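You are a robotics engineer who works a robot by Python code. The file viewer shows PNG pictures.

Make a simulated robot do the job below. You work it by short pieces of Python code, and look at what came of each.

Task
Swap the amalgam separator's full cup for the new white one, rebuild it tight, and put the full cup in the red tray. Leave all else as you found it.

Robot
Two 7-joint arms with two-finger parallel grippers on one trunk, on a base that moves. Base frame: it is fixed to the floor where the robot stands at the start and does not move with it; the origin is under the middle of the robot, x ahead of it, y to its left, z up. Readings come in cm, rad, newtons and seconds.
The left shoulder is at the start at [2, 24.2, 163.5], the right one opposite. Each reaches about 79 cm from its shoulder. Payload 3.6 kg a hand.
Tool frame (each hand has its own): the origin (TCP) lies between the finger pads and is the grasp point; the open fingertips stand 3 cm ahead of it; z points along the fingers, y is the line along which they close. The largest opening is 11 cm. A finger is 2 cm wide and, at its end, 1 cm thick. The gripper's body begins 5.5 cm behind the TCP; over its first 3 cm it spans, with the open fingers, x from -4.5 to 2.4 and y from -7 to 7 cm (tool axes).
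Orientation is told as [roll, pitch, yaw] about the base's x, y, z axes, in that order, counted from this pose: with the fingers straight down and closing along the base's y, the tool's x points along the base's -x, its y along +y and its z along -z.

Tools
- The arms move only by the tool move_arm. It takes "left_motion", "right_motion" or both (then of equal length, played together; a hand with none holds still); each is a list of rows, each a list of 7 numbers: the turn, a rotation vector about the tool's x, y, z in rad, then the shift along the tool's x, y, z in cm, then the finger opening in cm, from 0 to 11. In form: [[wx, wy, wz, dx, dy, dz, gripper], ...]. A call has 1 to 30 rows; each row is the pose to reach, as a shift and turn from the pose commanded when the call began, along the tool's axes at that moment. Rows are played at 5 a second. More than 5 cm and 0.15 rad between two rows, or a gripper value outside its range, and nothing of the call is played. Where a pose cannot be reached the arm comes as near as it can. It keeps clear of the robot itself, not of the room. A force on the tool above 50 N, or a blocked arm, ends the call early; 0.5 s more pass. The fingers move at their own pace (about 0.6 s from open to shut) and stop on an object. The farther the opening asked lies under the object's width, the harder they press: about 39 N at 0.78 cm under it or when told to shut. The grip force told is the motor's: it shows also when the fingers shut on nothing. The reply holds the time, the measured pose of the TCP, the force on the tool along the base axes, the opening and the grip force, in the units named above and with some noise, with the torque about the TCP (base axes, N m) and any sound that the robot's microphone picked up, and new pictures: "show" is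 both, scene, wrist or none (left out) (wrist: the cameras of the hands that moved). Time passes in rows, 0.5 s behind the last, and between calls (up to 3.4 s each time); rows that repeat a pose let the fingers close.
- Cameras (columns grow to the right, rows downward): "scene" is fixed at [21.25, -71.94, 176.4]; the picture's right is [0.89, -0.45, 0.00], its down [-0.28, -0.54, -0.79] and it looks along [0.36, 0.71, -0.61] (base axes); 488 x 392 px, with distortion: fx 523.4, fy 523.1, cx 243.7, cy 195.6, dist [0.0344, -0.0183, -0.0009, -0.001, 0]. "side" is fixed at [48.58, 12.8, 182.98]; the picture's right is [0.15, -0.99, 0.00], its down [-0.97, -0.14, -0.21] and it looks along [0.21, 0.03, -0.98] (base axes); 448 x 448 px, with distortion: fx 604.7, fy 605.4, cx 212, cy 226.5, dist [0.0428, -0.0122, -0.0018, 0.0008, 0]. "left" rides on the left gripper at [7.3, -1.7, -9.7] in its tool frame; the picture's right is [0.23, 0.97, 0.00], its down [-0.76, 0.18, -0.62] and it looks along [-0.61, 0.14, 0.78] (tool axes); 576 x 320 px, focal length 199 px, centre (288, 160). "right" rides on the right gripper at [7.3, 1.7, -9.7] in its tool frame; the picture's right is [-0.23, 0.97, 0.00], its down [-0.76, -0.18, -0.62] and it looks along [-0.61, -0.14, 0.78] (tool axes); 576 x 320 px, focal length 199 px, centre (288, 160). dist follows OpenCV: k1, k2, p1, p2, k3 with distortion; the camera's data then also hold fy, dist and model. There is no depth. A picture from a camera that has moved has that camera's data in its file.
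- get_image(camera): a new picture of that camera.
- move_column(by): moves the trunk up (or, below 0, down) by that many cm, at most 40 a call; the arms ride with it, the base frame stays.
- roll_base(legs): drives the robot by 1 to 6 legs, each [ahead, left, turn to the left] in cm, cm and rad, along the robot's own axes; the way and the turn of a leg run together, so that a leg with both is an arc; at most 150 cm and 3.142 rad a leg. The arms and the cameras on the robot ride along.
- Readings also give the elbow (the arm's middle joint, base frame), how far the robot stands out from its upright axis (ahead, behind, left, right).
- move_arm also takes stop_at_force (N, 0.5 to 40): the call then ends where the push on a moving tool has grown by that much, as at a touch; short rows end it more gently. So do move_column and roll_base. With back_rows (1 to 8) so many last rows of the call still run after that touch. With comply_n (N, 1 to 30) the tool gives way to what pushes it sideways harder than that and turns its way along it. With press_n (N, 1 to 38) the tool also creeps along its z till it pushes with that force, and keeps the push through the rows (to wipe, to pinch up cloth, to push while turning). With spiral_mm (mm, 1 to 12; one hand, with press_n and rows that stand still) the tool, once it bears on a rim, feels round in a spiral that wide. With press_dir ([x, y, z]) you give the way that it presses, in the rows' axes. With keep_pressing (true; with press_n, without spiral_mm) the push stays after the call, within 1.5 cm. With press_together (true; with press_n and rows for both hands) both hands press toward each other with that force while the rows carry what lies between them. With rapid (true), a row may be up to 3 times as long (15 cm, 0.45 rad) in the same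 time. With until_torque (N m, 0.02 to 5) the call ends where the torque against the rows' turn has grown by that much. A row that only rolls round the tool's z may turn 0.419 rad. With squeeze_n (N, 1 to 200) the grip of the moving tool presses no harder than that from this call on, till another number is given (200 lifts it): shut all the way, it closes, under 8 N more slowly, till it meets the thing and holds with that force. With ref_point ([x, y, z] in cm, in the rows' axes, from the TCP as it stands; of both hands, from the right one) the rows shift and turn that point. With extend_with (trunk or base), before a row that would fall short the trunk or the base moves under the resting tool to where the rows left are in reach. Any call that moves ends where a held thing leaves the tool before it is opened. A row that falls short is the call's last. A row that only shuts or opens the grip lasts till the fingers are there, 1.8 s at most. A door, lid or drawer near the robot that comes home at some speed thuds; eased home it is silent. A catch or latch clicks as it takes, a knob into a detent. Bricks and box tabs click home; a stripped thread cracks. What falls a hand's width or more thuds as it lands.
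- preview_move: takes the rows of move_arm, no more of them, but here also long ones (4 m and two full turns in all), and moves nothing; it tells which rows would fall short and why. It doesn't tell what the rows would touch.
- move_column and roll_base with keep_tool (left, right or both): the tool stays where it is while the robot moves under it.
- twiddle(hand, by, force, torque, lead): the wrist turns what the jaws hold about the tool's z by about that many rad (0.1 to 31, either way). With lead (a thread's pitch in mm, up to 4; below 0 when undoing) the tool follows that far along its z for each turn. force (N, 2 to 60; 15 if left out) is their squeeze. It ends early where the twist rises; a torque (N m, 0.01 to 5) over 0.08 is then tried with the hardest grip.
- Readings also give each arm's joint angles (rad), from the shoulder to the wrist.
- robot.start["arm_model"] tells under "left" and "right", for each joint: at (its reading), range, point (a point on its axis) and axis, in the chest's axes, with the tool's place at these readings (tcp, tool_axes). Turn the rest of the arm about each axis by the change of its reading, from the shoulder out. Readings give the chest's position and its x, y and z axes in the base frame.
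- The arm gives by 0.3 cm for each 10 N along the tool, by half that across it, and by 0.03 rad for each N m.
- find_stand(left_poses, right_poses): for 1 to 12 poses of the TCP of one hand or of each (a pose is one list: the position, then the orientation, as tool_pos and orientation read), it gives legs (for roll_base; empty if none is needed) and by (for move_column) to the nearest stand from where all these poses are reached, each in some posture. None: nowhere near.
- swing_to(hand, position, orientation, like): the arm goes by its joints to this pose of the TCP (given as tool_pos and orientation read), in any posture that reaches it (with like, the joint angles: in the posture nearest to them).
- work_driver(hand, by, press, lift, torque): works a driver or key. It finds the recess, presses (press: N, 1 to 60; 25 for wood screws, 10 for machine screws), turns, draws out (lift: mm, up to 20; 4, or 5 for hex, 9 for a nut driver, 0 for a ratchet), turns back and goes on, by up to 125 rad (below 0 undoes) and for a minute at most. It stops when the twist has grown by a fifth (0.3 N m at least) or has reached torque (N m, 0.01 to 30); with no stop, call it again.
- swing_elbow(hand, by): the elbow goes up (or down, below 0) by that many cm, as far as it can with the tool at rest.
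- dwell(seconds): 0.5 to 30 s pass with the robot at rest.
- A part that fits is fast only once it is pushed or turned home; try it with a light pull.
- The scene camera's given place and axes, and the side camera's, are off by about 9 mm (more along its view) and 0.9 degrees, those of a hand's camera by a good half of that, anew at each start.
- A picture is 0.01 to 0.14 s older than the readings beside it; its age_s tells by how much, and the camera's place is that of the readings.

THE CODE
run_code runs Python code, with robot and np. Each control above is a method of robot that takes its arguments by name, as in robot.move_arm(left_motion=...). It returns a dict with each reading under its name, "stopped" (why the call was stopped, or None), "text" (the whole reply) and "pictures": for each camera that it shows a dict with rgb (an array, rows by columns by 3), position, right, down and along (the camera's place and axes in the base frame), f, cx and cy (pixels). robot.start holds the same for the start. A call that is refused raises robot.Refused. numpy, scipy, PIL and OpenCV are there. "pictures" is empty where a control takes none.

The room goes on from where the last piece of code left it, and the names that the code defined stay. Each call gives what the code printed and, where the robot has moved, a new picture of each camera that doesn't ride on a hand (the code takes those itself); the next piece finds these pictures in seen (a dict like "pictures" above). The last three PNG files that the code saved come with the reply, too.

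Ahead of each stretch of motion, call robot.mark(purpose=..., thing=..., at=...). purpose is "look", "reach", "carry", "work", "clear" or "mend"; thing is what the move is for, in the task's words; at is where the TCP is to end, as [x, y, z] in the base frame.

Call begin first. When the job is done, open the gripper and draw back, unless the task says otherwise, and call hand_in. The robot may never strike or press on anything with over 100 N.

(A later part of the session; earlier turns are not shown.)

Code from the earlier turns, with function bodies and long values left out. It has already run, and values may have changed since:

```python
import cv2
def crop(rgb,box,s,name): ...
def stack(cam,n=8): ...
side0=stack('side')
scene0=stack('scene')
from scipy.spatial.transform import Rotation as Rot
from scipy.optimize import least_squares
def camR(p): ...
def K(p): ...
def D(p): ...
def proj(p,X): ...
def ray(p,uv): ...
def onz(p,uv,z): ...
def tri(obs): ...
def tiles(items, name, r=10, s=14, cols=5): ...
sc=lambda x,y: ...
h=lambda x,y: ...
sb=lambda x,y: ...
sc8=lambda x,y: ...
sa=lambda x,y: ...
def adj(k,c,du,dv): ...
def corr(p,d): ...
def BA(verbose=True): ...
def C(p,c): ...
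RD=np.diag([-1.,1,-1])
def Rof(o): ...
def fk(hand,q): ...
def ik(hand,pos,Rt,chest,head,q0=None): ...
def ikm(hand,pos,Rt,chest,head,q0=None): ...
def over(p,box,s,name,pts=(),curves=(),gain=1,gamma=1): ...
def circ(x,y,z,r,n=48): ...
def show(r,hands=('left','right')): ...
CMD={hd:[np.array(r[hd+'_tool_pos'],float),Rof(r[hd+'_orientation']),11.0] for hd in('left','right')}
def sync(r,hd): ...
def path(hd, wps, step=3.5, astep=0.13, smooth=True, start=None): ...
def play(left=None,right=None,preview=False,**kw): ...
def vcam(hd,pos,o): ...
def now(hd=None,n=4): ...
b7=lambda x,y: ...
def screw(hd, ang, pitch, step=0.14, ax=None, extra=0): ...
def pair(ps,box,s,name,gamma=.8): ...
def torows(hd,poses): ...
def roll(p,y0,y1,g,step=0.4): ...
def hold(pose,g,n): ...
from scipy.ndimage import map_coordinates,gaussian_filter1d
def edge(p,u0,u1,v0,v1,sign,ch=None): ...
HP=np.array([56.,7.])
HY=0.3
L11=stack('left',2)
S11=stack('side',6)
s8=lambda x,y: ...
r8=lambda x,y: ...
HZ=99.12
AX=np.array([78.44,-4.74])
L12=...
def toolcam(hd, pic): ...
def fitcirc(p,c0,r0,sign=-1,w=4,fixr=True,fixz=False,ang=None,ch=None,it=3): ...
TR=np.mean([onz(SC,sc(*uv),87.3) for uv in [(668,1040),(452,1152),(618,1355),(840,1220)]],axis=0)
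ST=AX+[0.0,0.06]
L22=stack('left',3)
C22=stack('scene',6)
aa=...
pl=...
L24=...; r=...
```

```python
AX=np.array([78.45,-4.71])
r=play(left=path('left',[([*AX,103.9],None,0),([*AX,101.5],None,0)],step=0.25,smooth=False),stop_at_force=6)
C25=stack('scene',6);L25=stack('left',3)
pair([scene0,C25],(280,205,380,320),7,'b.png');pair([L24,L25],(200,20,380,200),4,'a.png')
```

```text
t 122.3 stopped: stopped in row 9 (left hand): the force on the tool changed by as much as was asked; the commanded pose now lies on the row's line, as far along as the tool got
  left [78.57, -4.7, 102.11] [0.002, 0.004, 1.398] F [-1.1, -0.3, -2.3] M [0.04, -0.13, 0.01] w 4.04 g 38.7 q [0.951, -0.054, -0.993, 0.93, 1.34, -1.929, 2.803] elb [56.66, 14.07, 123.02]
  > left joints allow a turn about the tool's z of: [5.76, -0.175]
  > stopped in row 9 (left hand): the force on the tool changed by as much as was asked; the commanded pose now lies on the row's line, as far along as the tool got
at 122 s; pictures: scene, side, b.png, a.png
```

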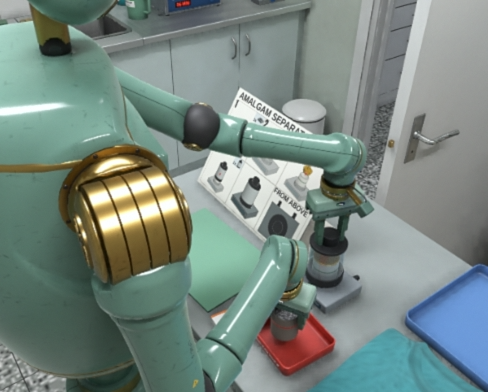

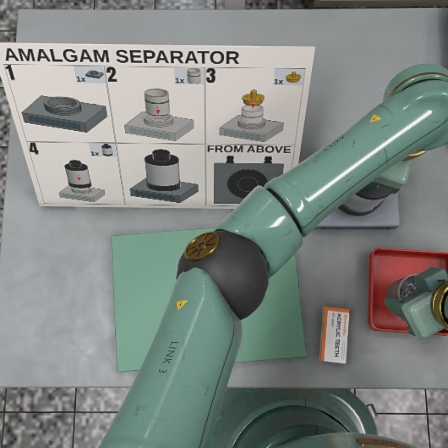

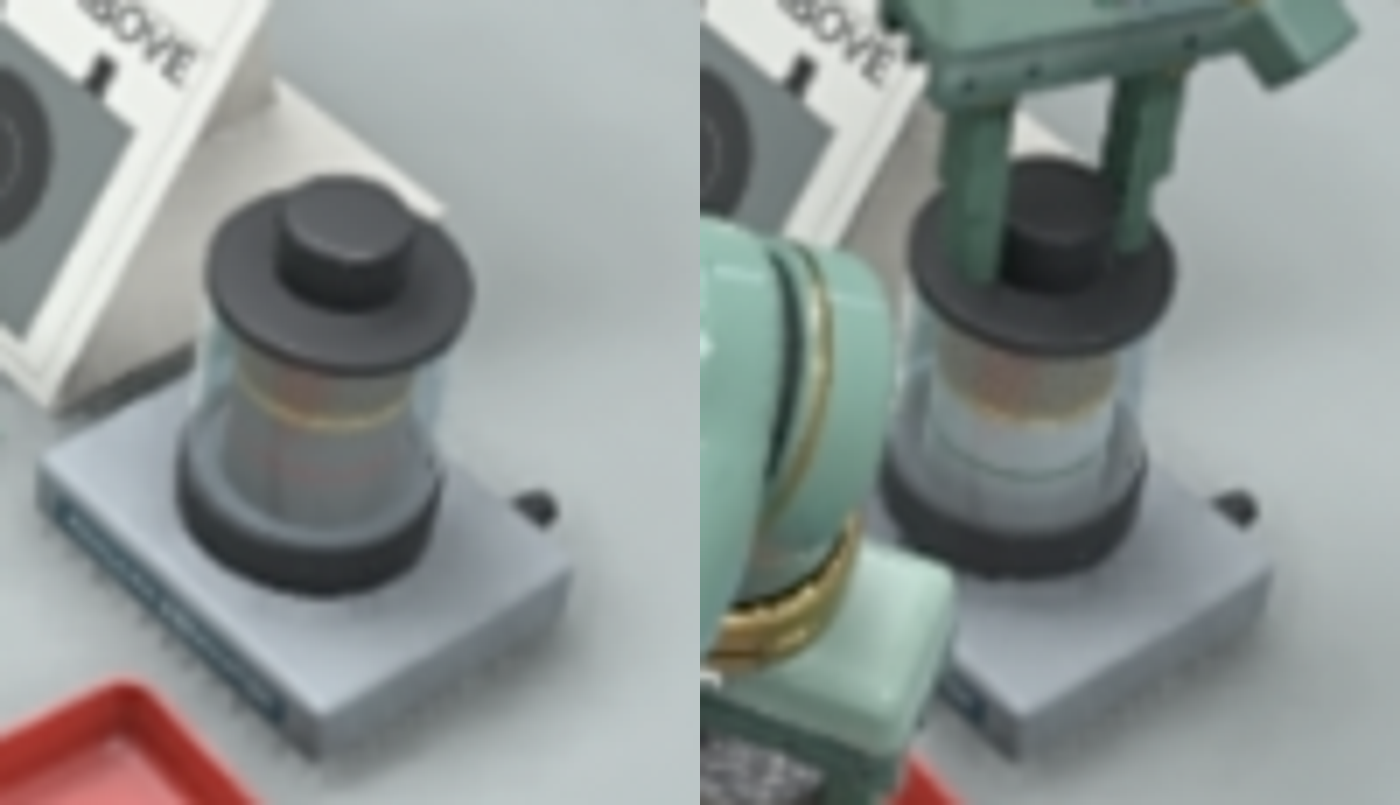

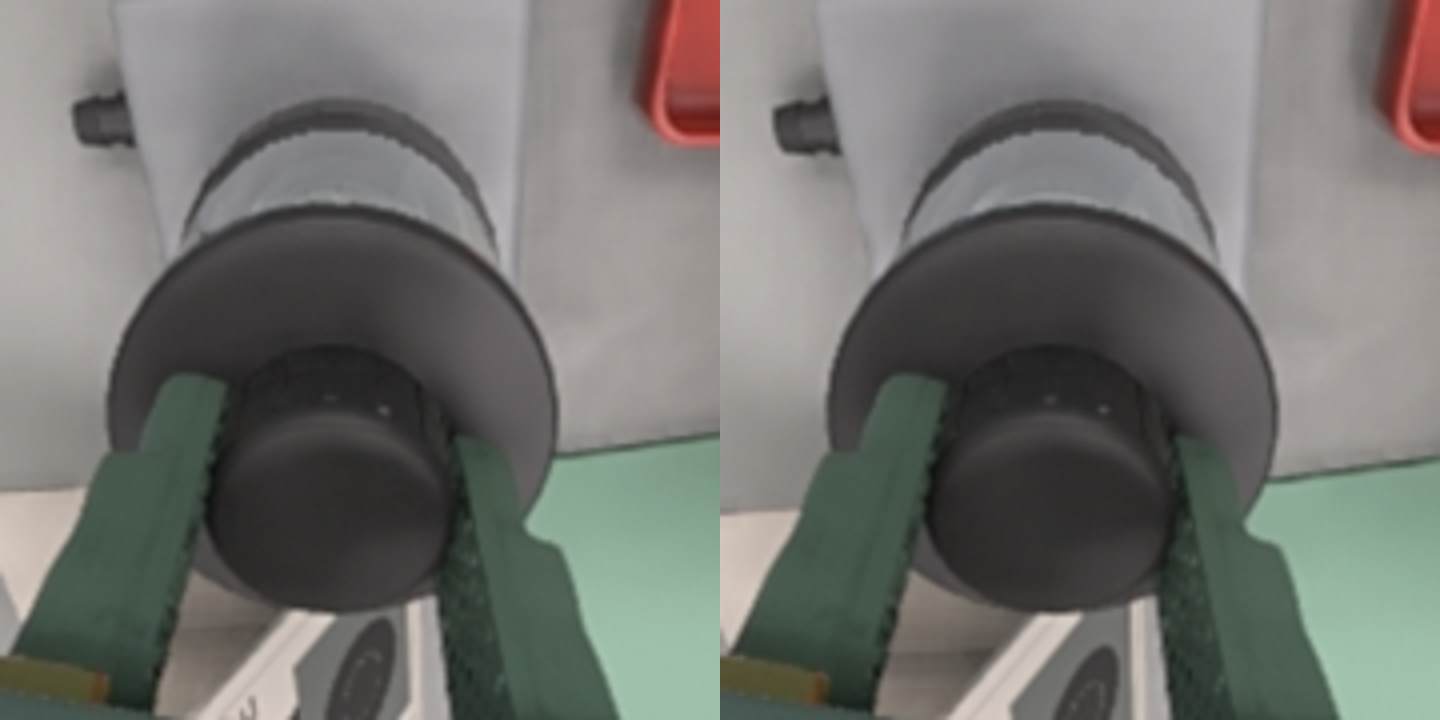

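```python
CMD['left']=[np.array([*AX,102.2]),Rof([0,0,1.4]),0]
robot.mark(purpose='work',thing='amalgam separator housing (screw tight)',at=[*AX,101.4])
def tight(y0,y1,z0,step,press=0.25):
    n=int(np.ceil((y0-y1)/step));out=[]
    for i in range(1,n+1):
        a=(y0-y1)*i/n;out.append((np.array([*AX,z0-press*min(1,i/2)-0.2*a/2/np.pi]),Rof([0,0,y0-a]),0))
    return out
pl=[(np.array([*AX,101.95]),Rof([0,0,1.4]),0)]+tight(1.4,-3.7,101.95,0.2,press=0.08)
r=play(left=pl,until_torque=0.45);TIN=5.1
C26=stack('scene',6)
pair([C25,C26],(280,205,380,320),7,'b.png')
lidv=lambda p:round(edge(p,324,332,251,262,1),2)
print(lidv(scene0),lidv(C25),lidv(C26))
```

```text
t 128.2 stopped: None
  left [78.41, -4.83, 101.82] [0.001, 0.0, 2.585] F [-1.8, 0.8, 2.0] M [0.0, 0.02, 0.04] w 4.04 g 39.0 q [1.03, -0.019, -1.185, 0.915, 1.468, -1.82, -2.285] elb [57.66, 15.08, 124.46]
  > left joints allow a turn about the tool's z of: [0.698, -5.236]
258.91 256.24 257.36
at 128 s; pictures: scene, side, b.png
```

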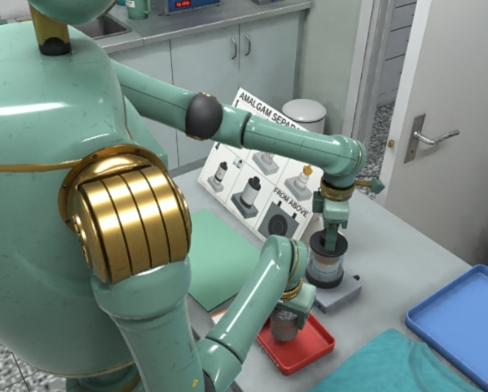

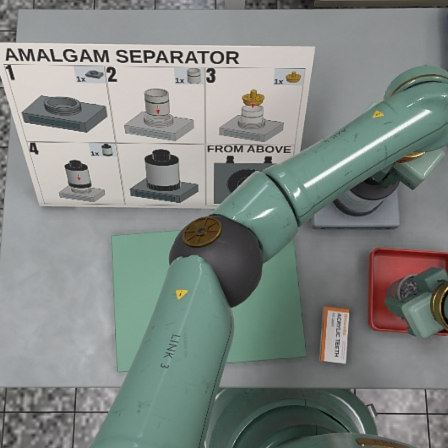

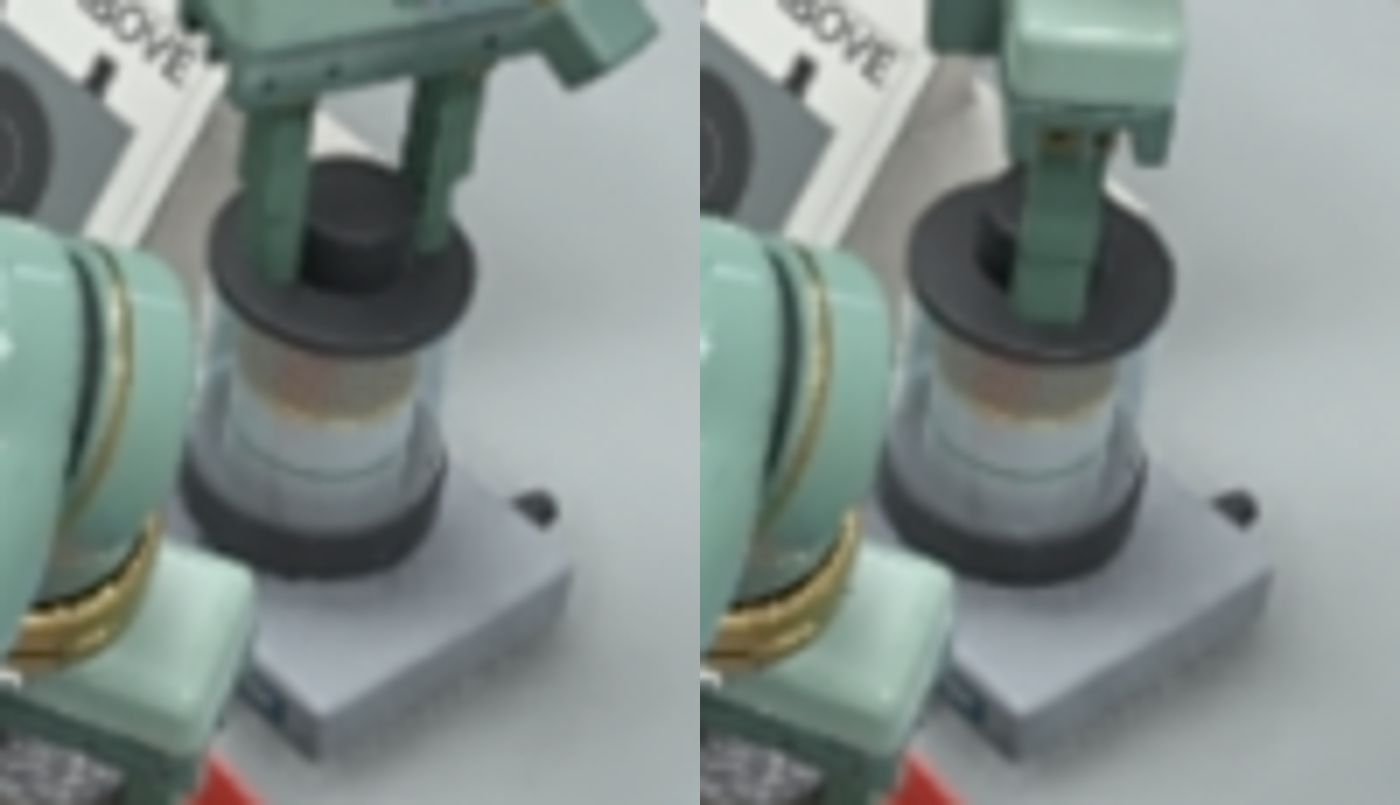

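```python
def yaw_now(lo=-4.2):
    y=Rot.from_matrix(CMD['left'][1]@RD).as_euler('xyz')[2]
    return y-2*np.pi if y>lo+2*np.pi else y
def regrip(z,y1=1.3):
    y0=yaw_now();p=[*AX,z];q0=(np.array(p),Rof([0,0,y0]),0)
    pl=[q0]+hold(q0,5.4,1)+roll(p,y0,y1,5.4);pl+=hold(pl[-1],5.4,1)+hold(pl[-1],0,2)
    return play(left=pl)
for k in range(2):
    z=101.92-0.16*k
    r=regrip(z)
    if r['stopped']:break
    r=play(left=tight(1.3,-3.7,z,0.28,press=0.08),until_torque=0.25)
    print(lidv(stack('scene',6)))
    if r['stopped'] or abs(r['left_moment'][2])>0.12:break
    TIN+=5.0
C27=stack('scene',6);print(TIN)
pair([scene0,C27],(280,205,380,320),7,'b.png')
```

```text
t 133.3 stopped: None
  left [78.51, -4.85, 101.96] [0.008, 0.001, 1.303] F [-0.2, -0.4, 0.7] M [0.08, 0.22, -0.03] w 4.04 g 38.8 q [0.955, -0.059, -0.998, 0.916, 1.344, -1.927, 2.702] elb [56.5, 14.05, 122.88]
  > left joints allow a turn about the tool's z of: [5.585, -0.349]
t 137.4 stopped: None
  left [78.58, -4.83, 101.67] [0.005, -0.003, 2.58] F [-2.0, 0.3, -0.6] M [0.02, -0.04, 0.02] w 4.04 g 38.4 q [1.04, -0.017, -1.206, 0.906, 1.485, -1.801, -2.297] elb [57.79, 14.97, 124.9]
  > left joints allow a turn about the tool's z of: [0.698, -5.236]
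258.36
t 142.0 stopped: None
  left [78.43, -4.89, 101.9] [0.005, 0.004, 1.303] F [-1.3, 1.9, 0.5] M [-0.01, -0.02, 0.05] w 4.05 g 39.1 q [0.963, -0.056, -1.021, 0.908, 1.354, -1.904, 2.695] elb [56.68, 14.24, 123.09]
  > left joints allow a turn about the tool's z of: [5.585, -0.349]
t 144.6 stopped: stopped in row 11 (left hand): the torque grew by the amount asked; the commanded pose is now the measured one
  left [78.41, -4.7, 101.59] [0.0, -0.006, -1.234] F [0.5, 0.6, -0.7] M [-0.09, -0.05, -0.23] w 4.07 g 39.1 q [1.009, -0.019, -1.145, 0.925, 1.44, -1.838, 0.176] elb [57.58, 15.2, 123.94]
  > left joints allow a turn about the tool's z of: [3.142, -2.793]
  > stopped in row 11 (left hand): the torque grew by the amount asked; the commanded pose is now the measured one
258.74
10.1
at 145 s; pictures: scene, side, b.png
```

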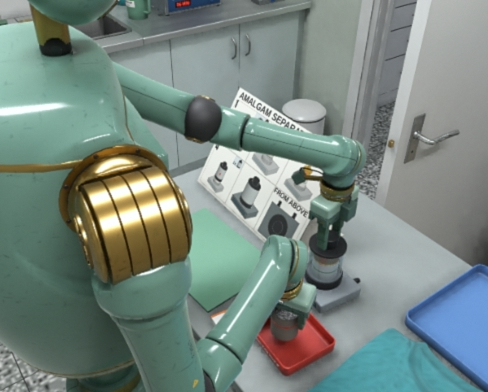

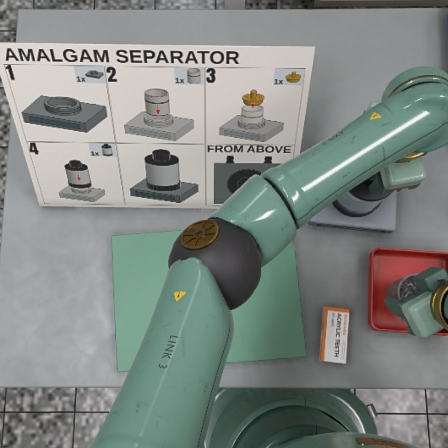

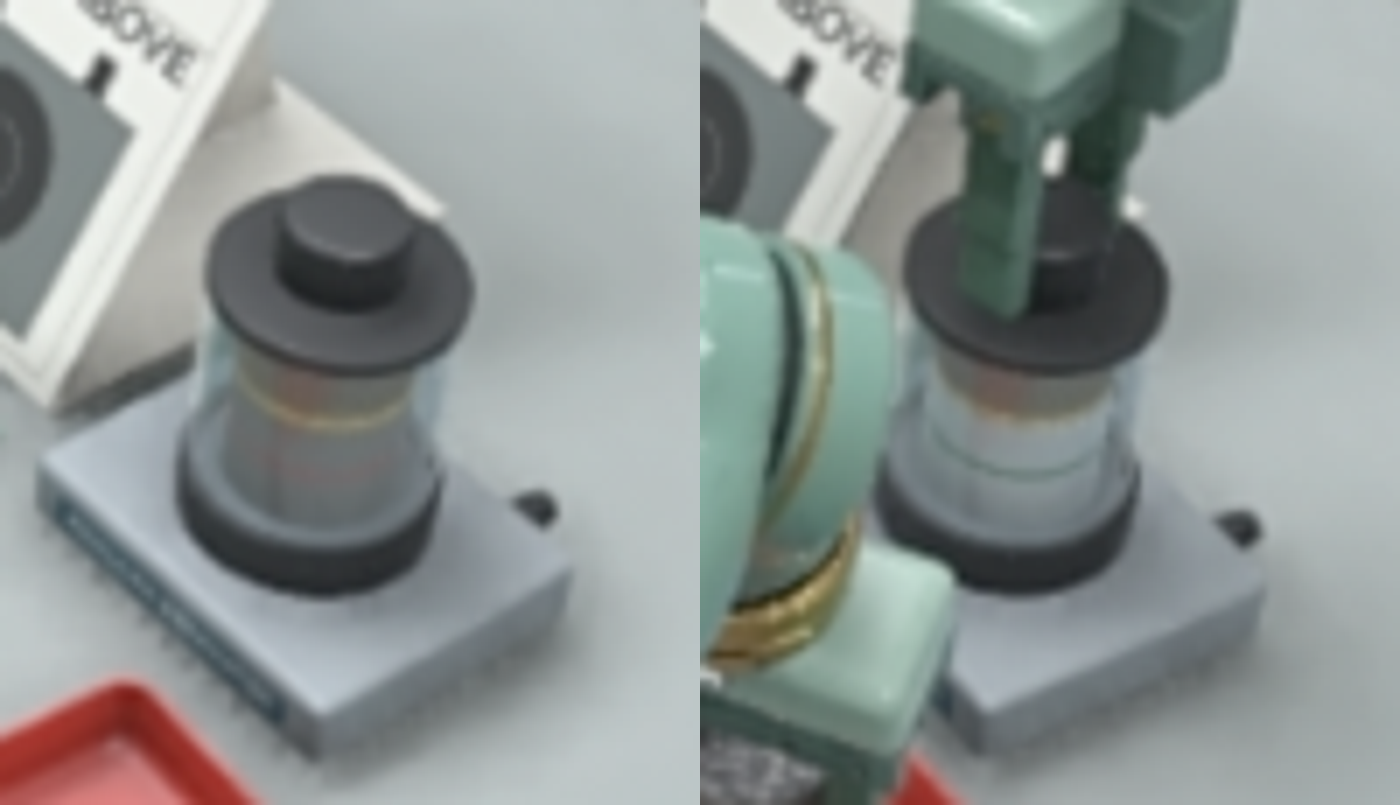

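```python
def baseang():
    s=stack('side',6);us=np.arange(340,388,4);vs=[edge(s,u,u+4,219,234,-1) for u in us]
    return round(float(np.degrees(np.arctan(np.polyfit(us,vs,1)[0]))),1),s
us=np.arange(340,388,4);print('start',np.degrees(np.arctan(np.polyfit(us,[edge(side0,u,u+4,219,234,-1) for u in us],1)[0])))
a0,S27=baseang();print('now',a0)
def snug(ang,dz,n,ut):
    rows=[[0,0,ang*i/n,0,0,dz*min(1,i/2),0] for i in range(1,n+1)];rows+=[rows[-1]]*2
    r=robot.move_arm(left_motion=rows,until_torque=ut)
    if r['stopped']:sync(r,'left')
    else:
        CMD['left'][0]=CMD['left'][0]+CMD['left'][1][:,2]*dz;CMD['left'][1]=CMD['left'][1]@Rot.from_rotvec([0,0,ang]).as_matrix()
    show(r,('left',));return r
r=snug(0.2,0.3,5,0.9)
a1,S28=baseang();print('now',a1)
pair([side0,S27,S28],(300,135,420,240),4,'b.png')
```

```text
start -0.28672692262804605
now 5.9
t 146.0 stopped: None
  left [78.42, -4.72, 101.58] [-0.002, -0.003, -1.404] F [-3.1, 1.3, 6.6] M [0.03, 0.03, 0.71] w 4.07 g 38.8 q [1.012, -0.024, -1.148, 0.911, 1.442, -1.833, 0.0] elb [57.74, 14.92, 124.4]
  > left joints allow a turn about the tool's z of: [2.967, -2.967]
now 5.9
at 146 s; pictures: scene, side, b.png
```

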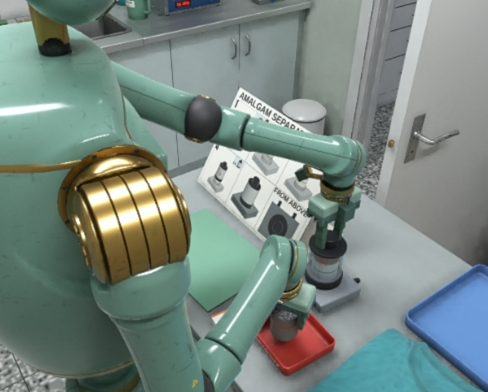

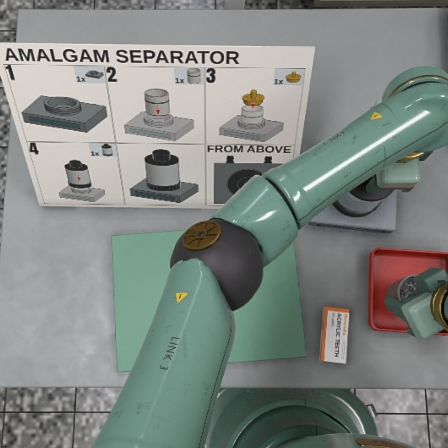

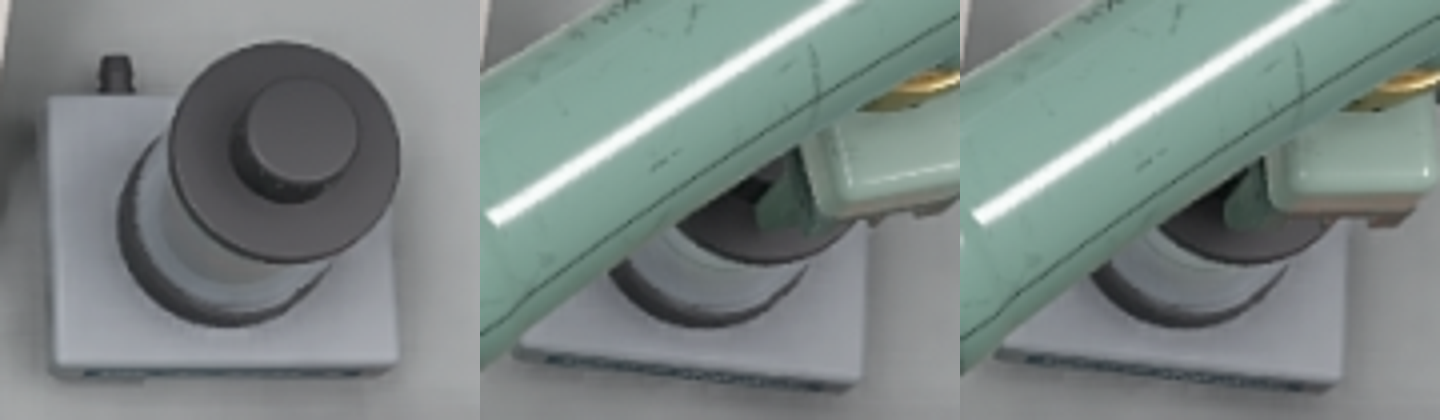

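```python
L28=stack('left',3)
r=snug(0.06,0.1,3,0.45)
a2,S29=baseang();print('now',a2);L29=stack('left',3);C29=stack('scene',6);print(lidv(scene0),lidv(C29))
pair([L28,L29],(200,0,380,200),4,'a.png');pair([scene0,C29],(280,205,380,320),7,'b.png')
```

```text
t 147.9 stopped: None
  left [78.54, -4.88, 101.61] [-0.003, -0.002, -1.459] F [-3.1, 0.7, 8.2] M [0.03, 0.1, 0.86] w 4.03 g 38.6 q [1.014, -0.028, -1.15, 0.906, 1.442, -1.831, -0.056] elb [57.36, 14.81, 124.26]
  > left joints allow a turn about the tool's z of: [2.793, -3.142]
now 5.9
258.91 258.8
at 148 s; pictures: scene, side, a.png, b.png
```

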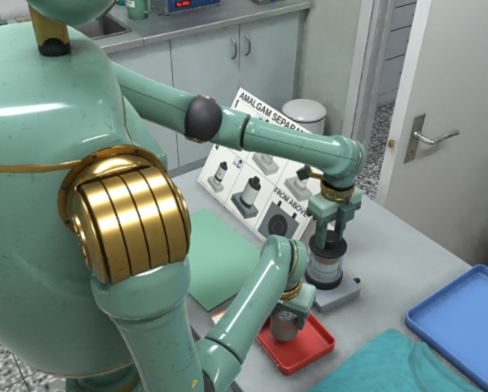

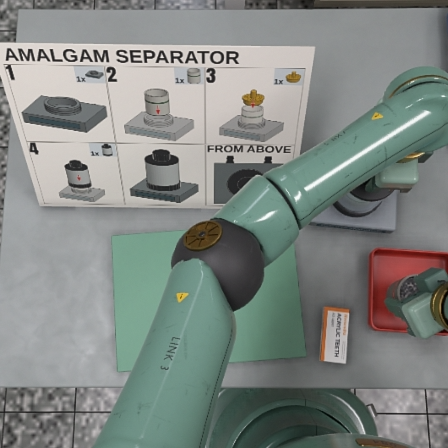

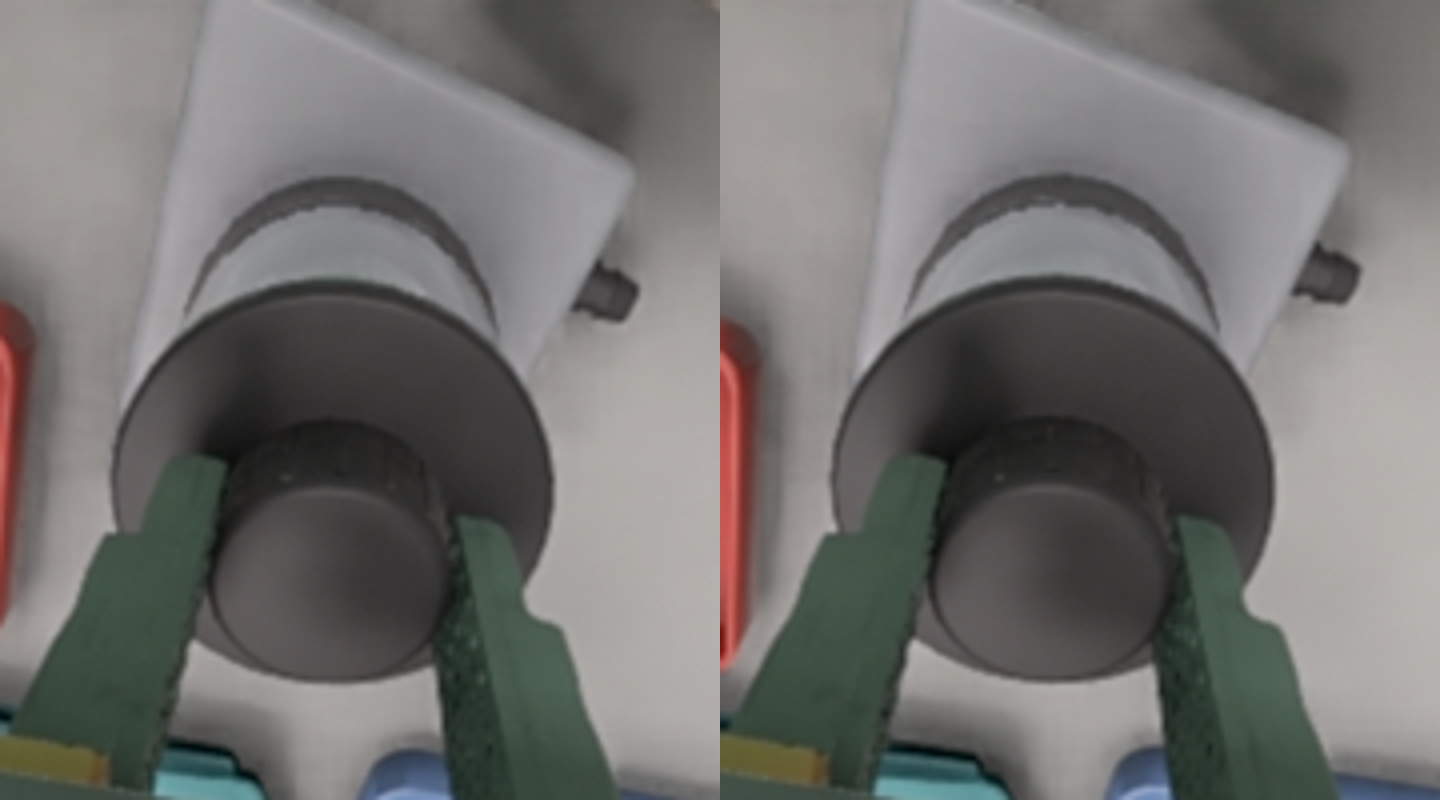

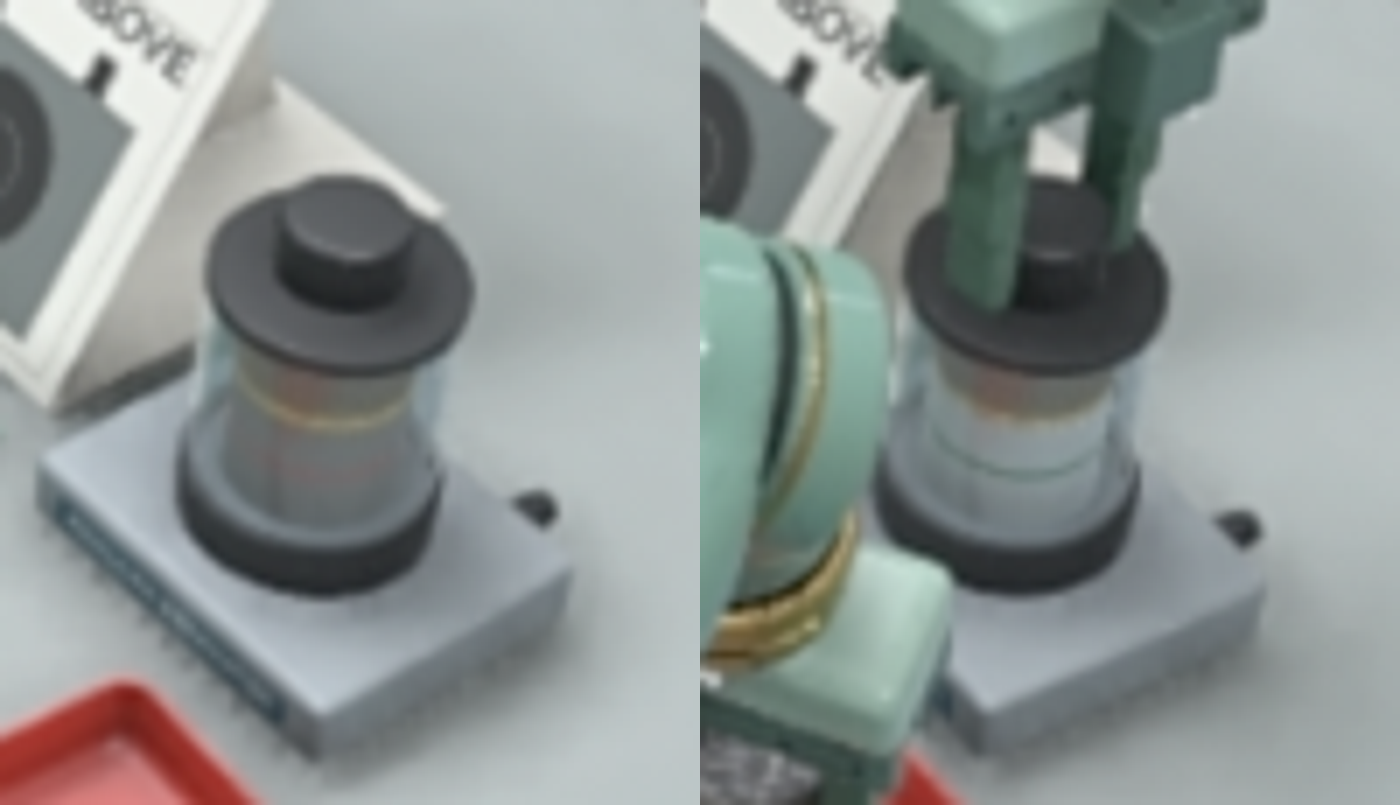

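```python
robot.mark(purpose='clear',thing='amalgam separator housing',at=[66,8,106])
r=play(left=hold(CMD['left'],6.6,1))
robot.mark(purpose='carry',thing='full cup into the red tray',at=[*TR[:2],91.2])
pl=path('left',[([*AX,105.6],None,6.6,2),([66,8,106],None,8)])
pr=path('right',[([*TR[:2],92.0],None,0)],step=0.5)
r=play(left=pl,right=pr,preview=True)
if 'every row' in r['text']:
    r=play(left=pl,right=pr)
    if not r['stopped']: r=play(right=path('right',[([*TR[:2],90.2],None,0)],step=0.18,smooth=False),stop_at_force=4)
    R30=stack('right',3);over(R30,(0,0,576,320),2,'a.png')
    S30=stack('side',6);C30=stack('scene',6)
    pair([scene0,C30],(280,205,380,320),7,'b.png')
```

```text
t 149.3 stopped: None
  left [78.46, -4.77, 101.71] [-0.003, -0.002, -1.459] F [0.0, 0.3, 0.0] M [-0.01, 0.0, -0.02] w 6.56 g 0.1 q [1.014, -0.026, -1.15, 0.909, 1.44, -1.833, -0.054] elb [57.36, 14.81, 124.26]
  > left joints allow a turn about the tool's z of: [2.793, -3.142]
9 rows: every row is in reach
t 151.6 stopped: None
  left [65.84, 7.74, 106.05] [0.004, -0.001, -1.485] F [-0.3, -0.9, -0.4] M [-0.01, 0.03, 0.04] w 7.91 g 0.2 q [0.867, 0.579, -1.178, 1.904, 1.712, -2.108, 0.398] elb [52.34, 33.11, 122.98]
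  right [63.74, -15.18, 92.26] [0.002, -0.246, 0.648] F [-0.3, -0.2, -1.9] M [0.02, 0.03, -0.04] w 5.76 g 27.5 q [0.073, 0.12, -0.513, 1.737, 0.716, -1.784, 0.44] elb [34.99, -32.21, 109.05]
  > left joints allow a turn about the tool's z of: [3.491, -2.618]
  > right joints allow a turn about the tool's z of: [0.524, -4.712]
t 154.0 stopped: stopped in row 10 (right hand): the force on the tool changed by as much as was asked; the commanded pose now lies on the row's line, as far along as the tool got
  right [63.82, -15.18, 90.97] [-0.001, -0.246, 0.648] F [-0.3, -0.1, -1.8] M [-0.01, 0.01, 0.04] w 5.76 g 27.5 q [0.077, 0.126, -0.527, 1.696, 0.688, -1.724, 0.422] elb [34.99, -32.53, 109.4]
  > right joints allow a turn about the tool's z of: [0.698, -4.712]
  > stopped in row 10 (right hand): the force on the tool changed by as much as was asked; the commanded pose now lies on the row's line, as far along as the tool got
at 154 s; pictures: scene, side, a.png, b.png
```

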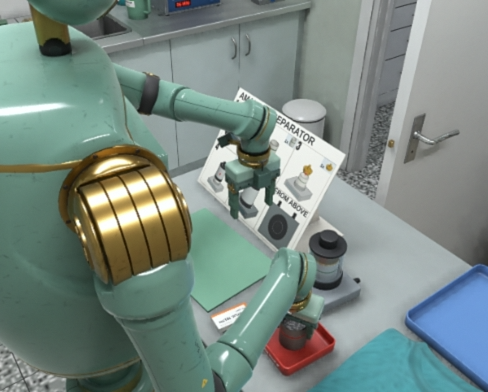

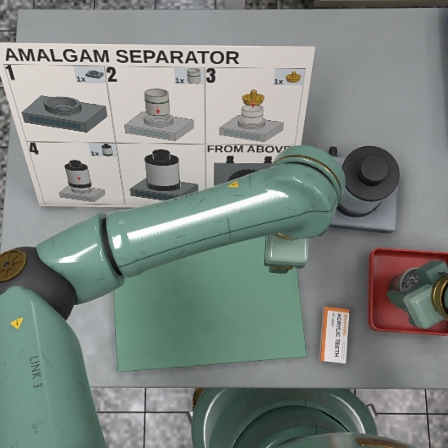

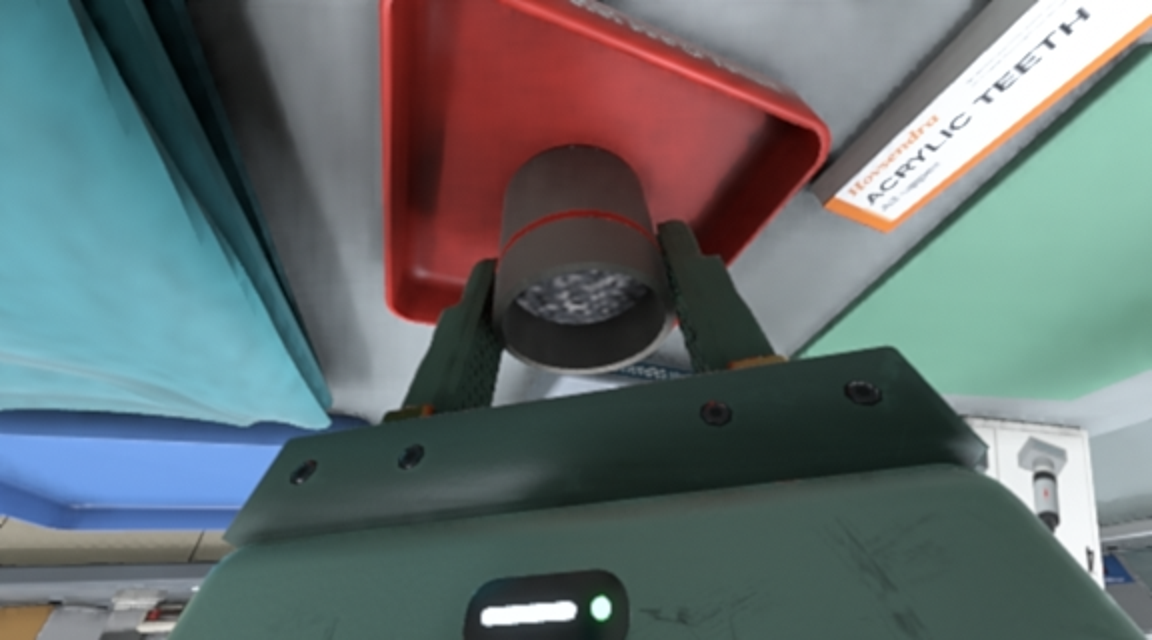

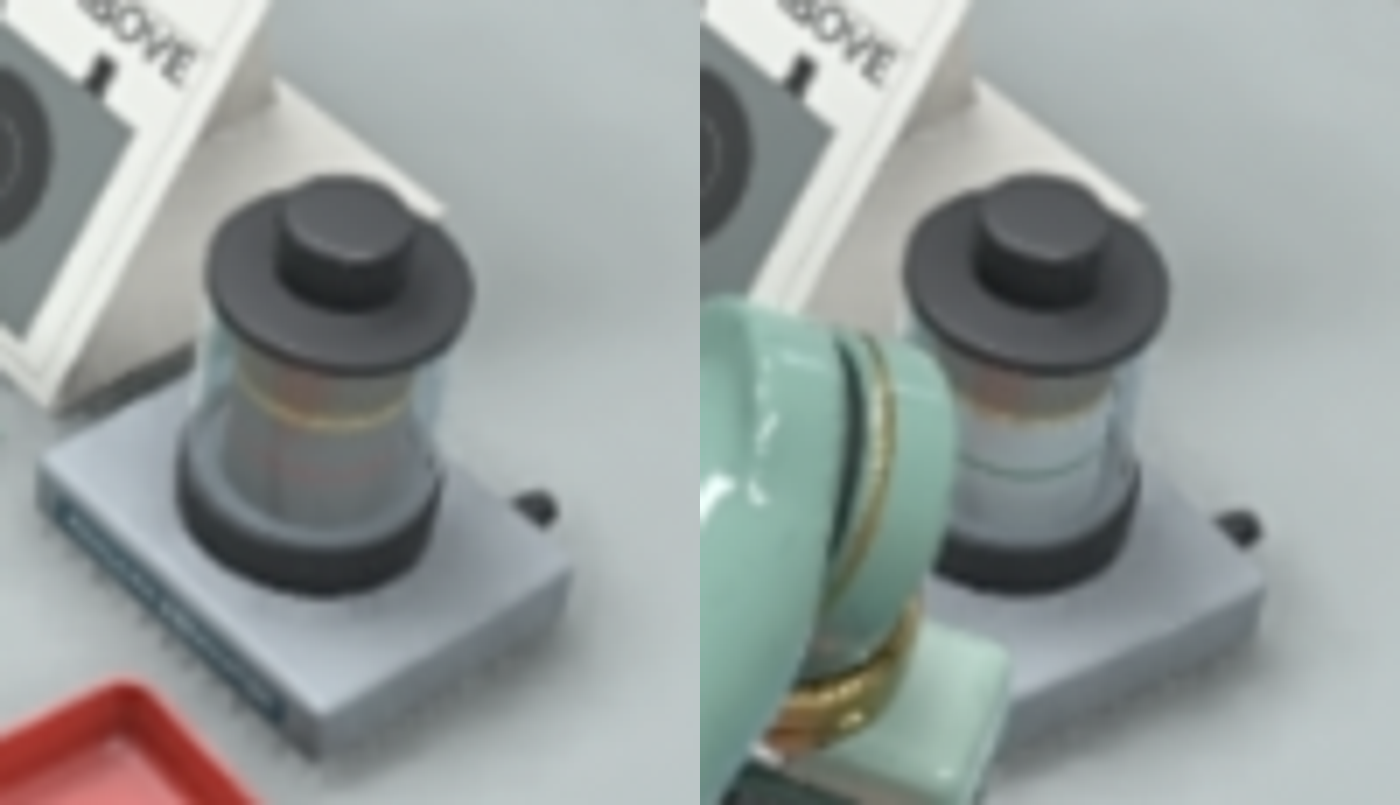

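```python
robot.mark(purpose='clear',thing='full cup',at=[61,-22,102])
r=play(right=hold(CMD['right'],8.2,1))
p=CMD['right'][0]
pr=path('right',[(p+[-.6,-.5,5.5],None,8.2,2),([61,-22,102],None,9)])
r=play(right=pr,preview=True)
if 'every row' in r['text']: r=play(right=pr)
S31=stack('side',8);C31=stack('scene',8);R31=stack('right',3)
def lid3(s,c):
    a,_=fitcirc(C(s,'side'),[*AX,97.9],4.2,sign=1,fixz=True,w=2,ang=np.linspace(-2,.4,30));b,_=fitcirc(C(c,'scene'),[*AX,97.6],4.2,sign=1,fixz=True,w=2,ang=np.linspace(-3.6,-.9,30))
    return tri([(C(s,'side'),proj(C(s,'side'),a[:3])[0]),(C(c,'scene'),proj(C(c,'scene'),b[:3]+[0,0,.3])[0])])
print('lid before',lid3(side0,scene0),'after',lid3(S31,C31))
pair([scene0,C31],(170,80,400,392),3,'a.png',gamma=1);pair([side0,S31],(0,0,448,448),1.6,'b.png',gamma=1);over(R31,(0,0,576,320),2,'c.png');
```

```text
t 154.6 stopped: None
  right [63.63, -15.12, 91.18] [-0.001, -0.246, 0.648] F [0.9, 0.3, 0.0] M [-0.01, 0.0, -0.01] w 8.16 g 0.0 q [0.075, 0.126, -0.529, 1.696, 0.686, -1.723, 0.422] elb [34.99, -32.53, 109.4]
  > right joints allow a turn about the tool's z of: [0.698, -4.712]
7 rows: every row is in reach
t 156.4 stopped: None
  right [60.96, -22.0, 102.1] [0.003, -0.247, 0.647] F [0.5, 0.3, 0.4] M [0.0, -0.02, 0.07] w 8.86 g 0.1 q [-0.03, 0.138, -0.272, 2.168, 1.068, -2.325, 0.588] elb [32.0, -33.34, 109.23]
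  > right joints allow a turn about the tool's z of: [0.524, -4.014]
lid before (array([78.47827441, -4.83729415, 97.82341854]), [array([-0.1,  0.1]), array([ 0.1, -0. ])]) after (array([78.42777417, -4.7647395 , 97.87082567]), [array([ 0., -0.]), array([-0.,  0.])])
at 156 s; pictures: scene, side, a.png, b.png, c.png
```

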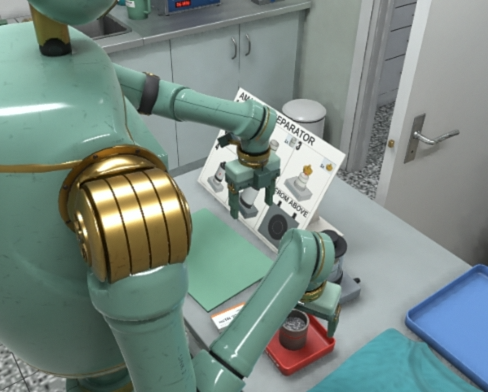

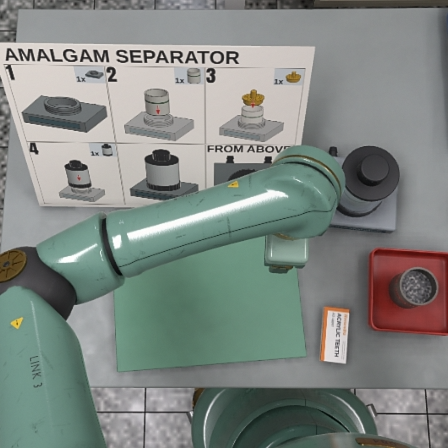

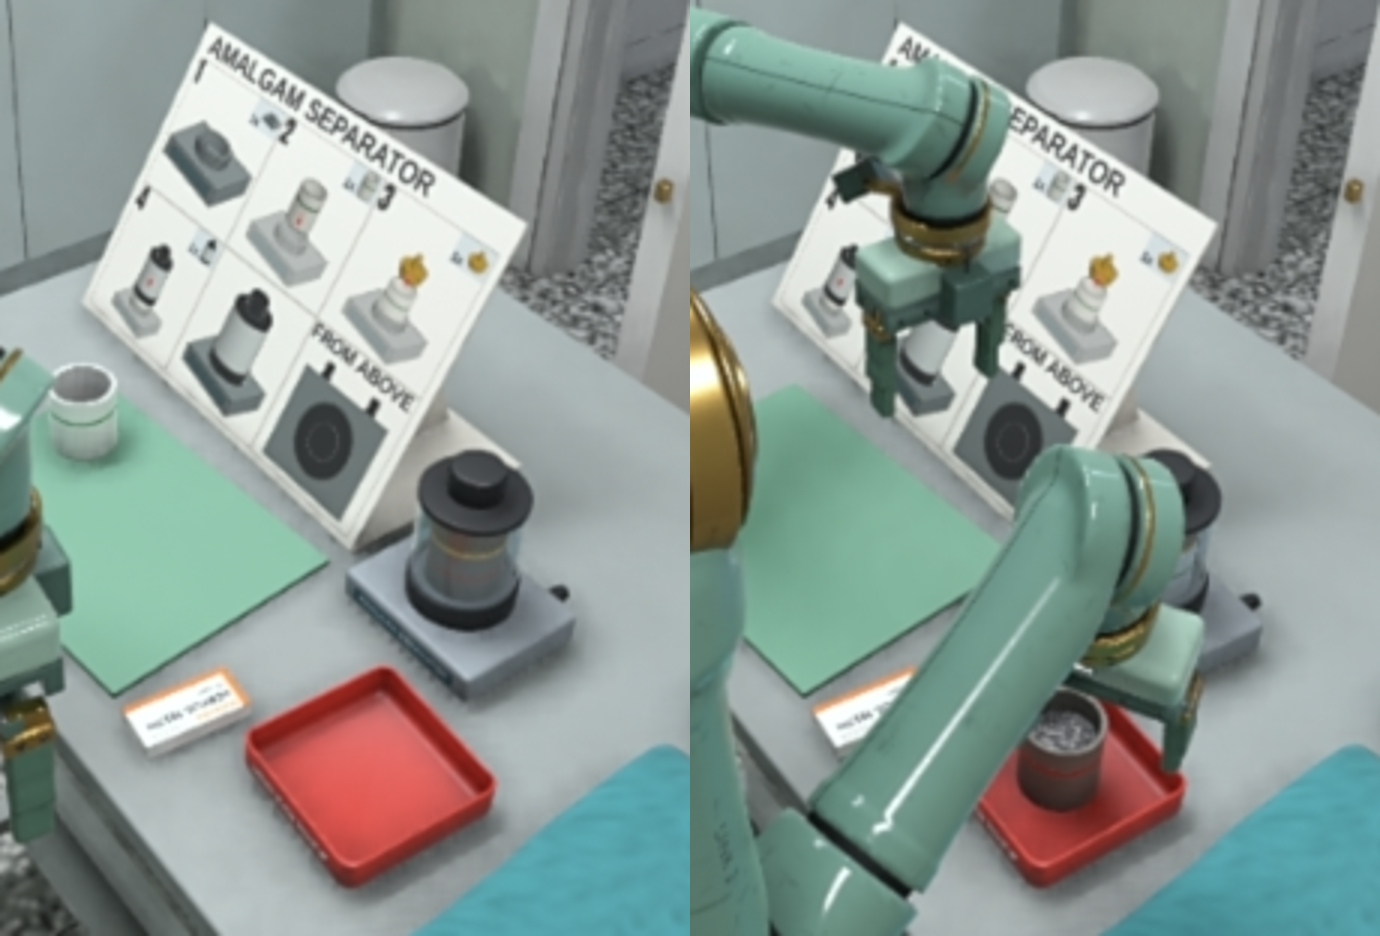

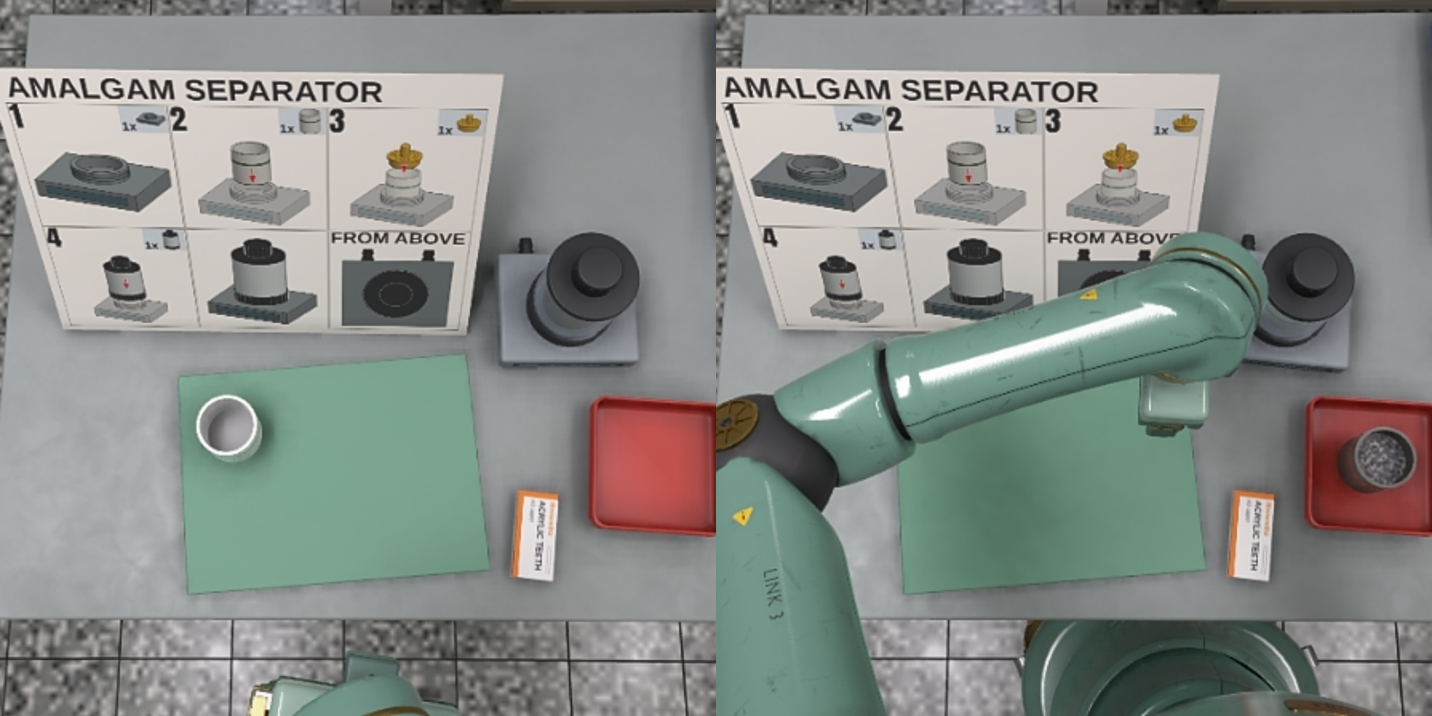

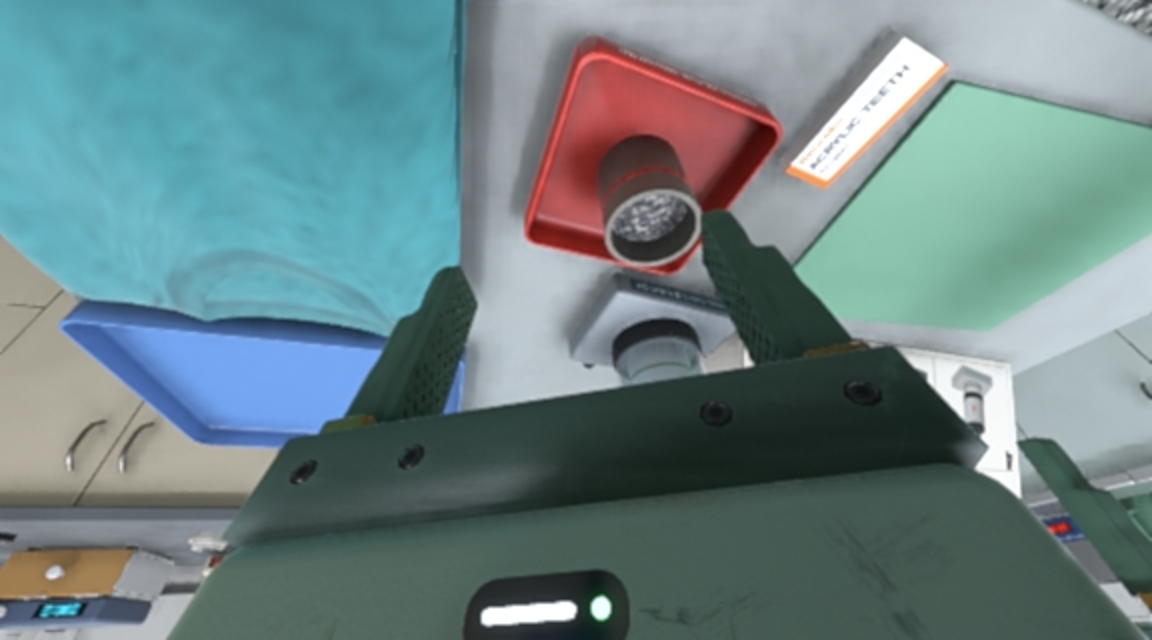

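```python
print('before',lid3(side0,scene0)[0],'after',lid3(S30,C30)[0])
def shift(a,b,mask):
    A=cv2.GaussianBlur(a['rgb'].mean(2),(0,0),.8);B=cv2.GaussianBlur(b['rgb'].mean(2),(0,0),.8);v,u=np.nonzero(mask)
    s=least_squares(lambda x:x[2]*map_coordinates(B,[v+x[1],u+x[0]],order=3)+x[3]-A[v,u],[0.01,0.01,1,0],loss='soft_l1',f_scale=3,diff_step=None);return s.x[:2]
obs=[]
for a,b,c in((side0,S30,'side'),(scene0,C30,'scene')):
    p=C(a,c);m=np.zeros(a['rgb'].shape[:2],np.uint8);cv2.fillPoly(m,[proj(p,circ(78.48,-4.8,97.8,4.7)).round().astype(np.int32)],1)
    d=shift(a,b,m);print(c,d);obs.append((p,proj(p,[78.48,-4.8,97.8])[0]+d))
X,e=tri(obs);print('lid moved by',X-[78.48,-4.8,97.8],e)
```

```text
before [78.47827441 -4.83729415 97.82341854] after [78.42117046 -4.76459392 97.83722357]
side [-0.52210563  0.17829219]
scene [-0.4794946  -0.20848603]
lid moved by [-0.05961018  0.08236023  0.02473884] [array([-0. ,  0.1]), array([ 0.1, -0. ])]
at 156 s; pictures: none, as the robot has not moved
```

Request:
hand_in()

```text
Handed in.
```

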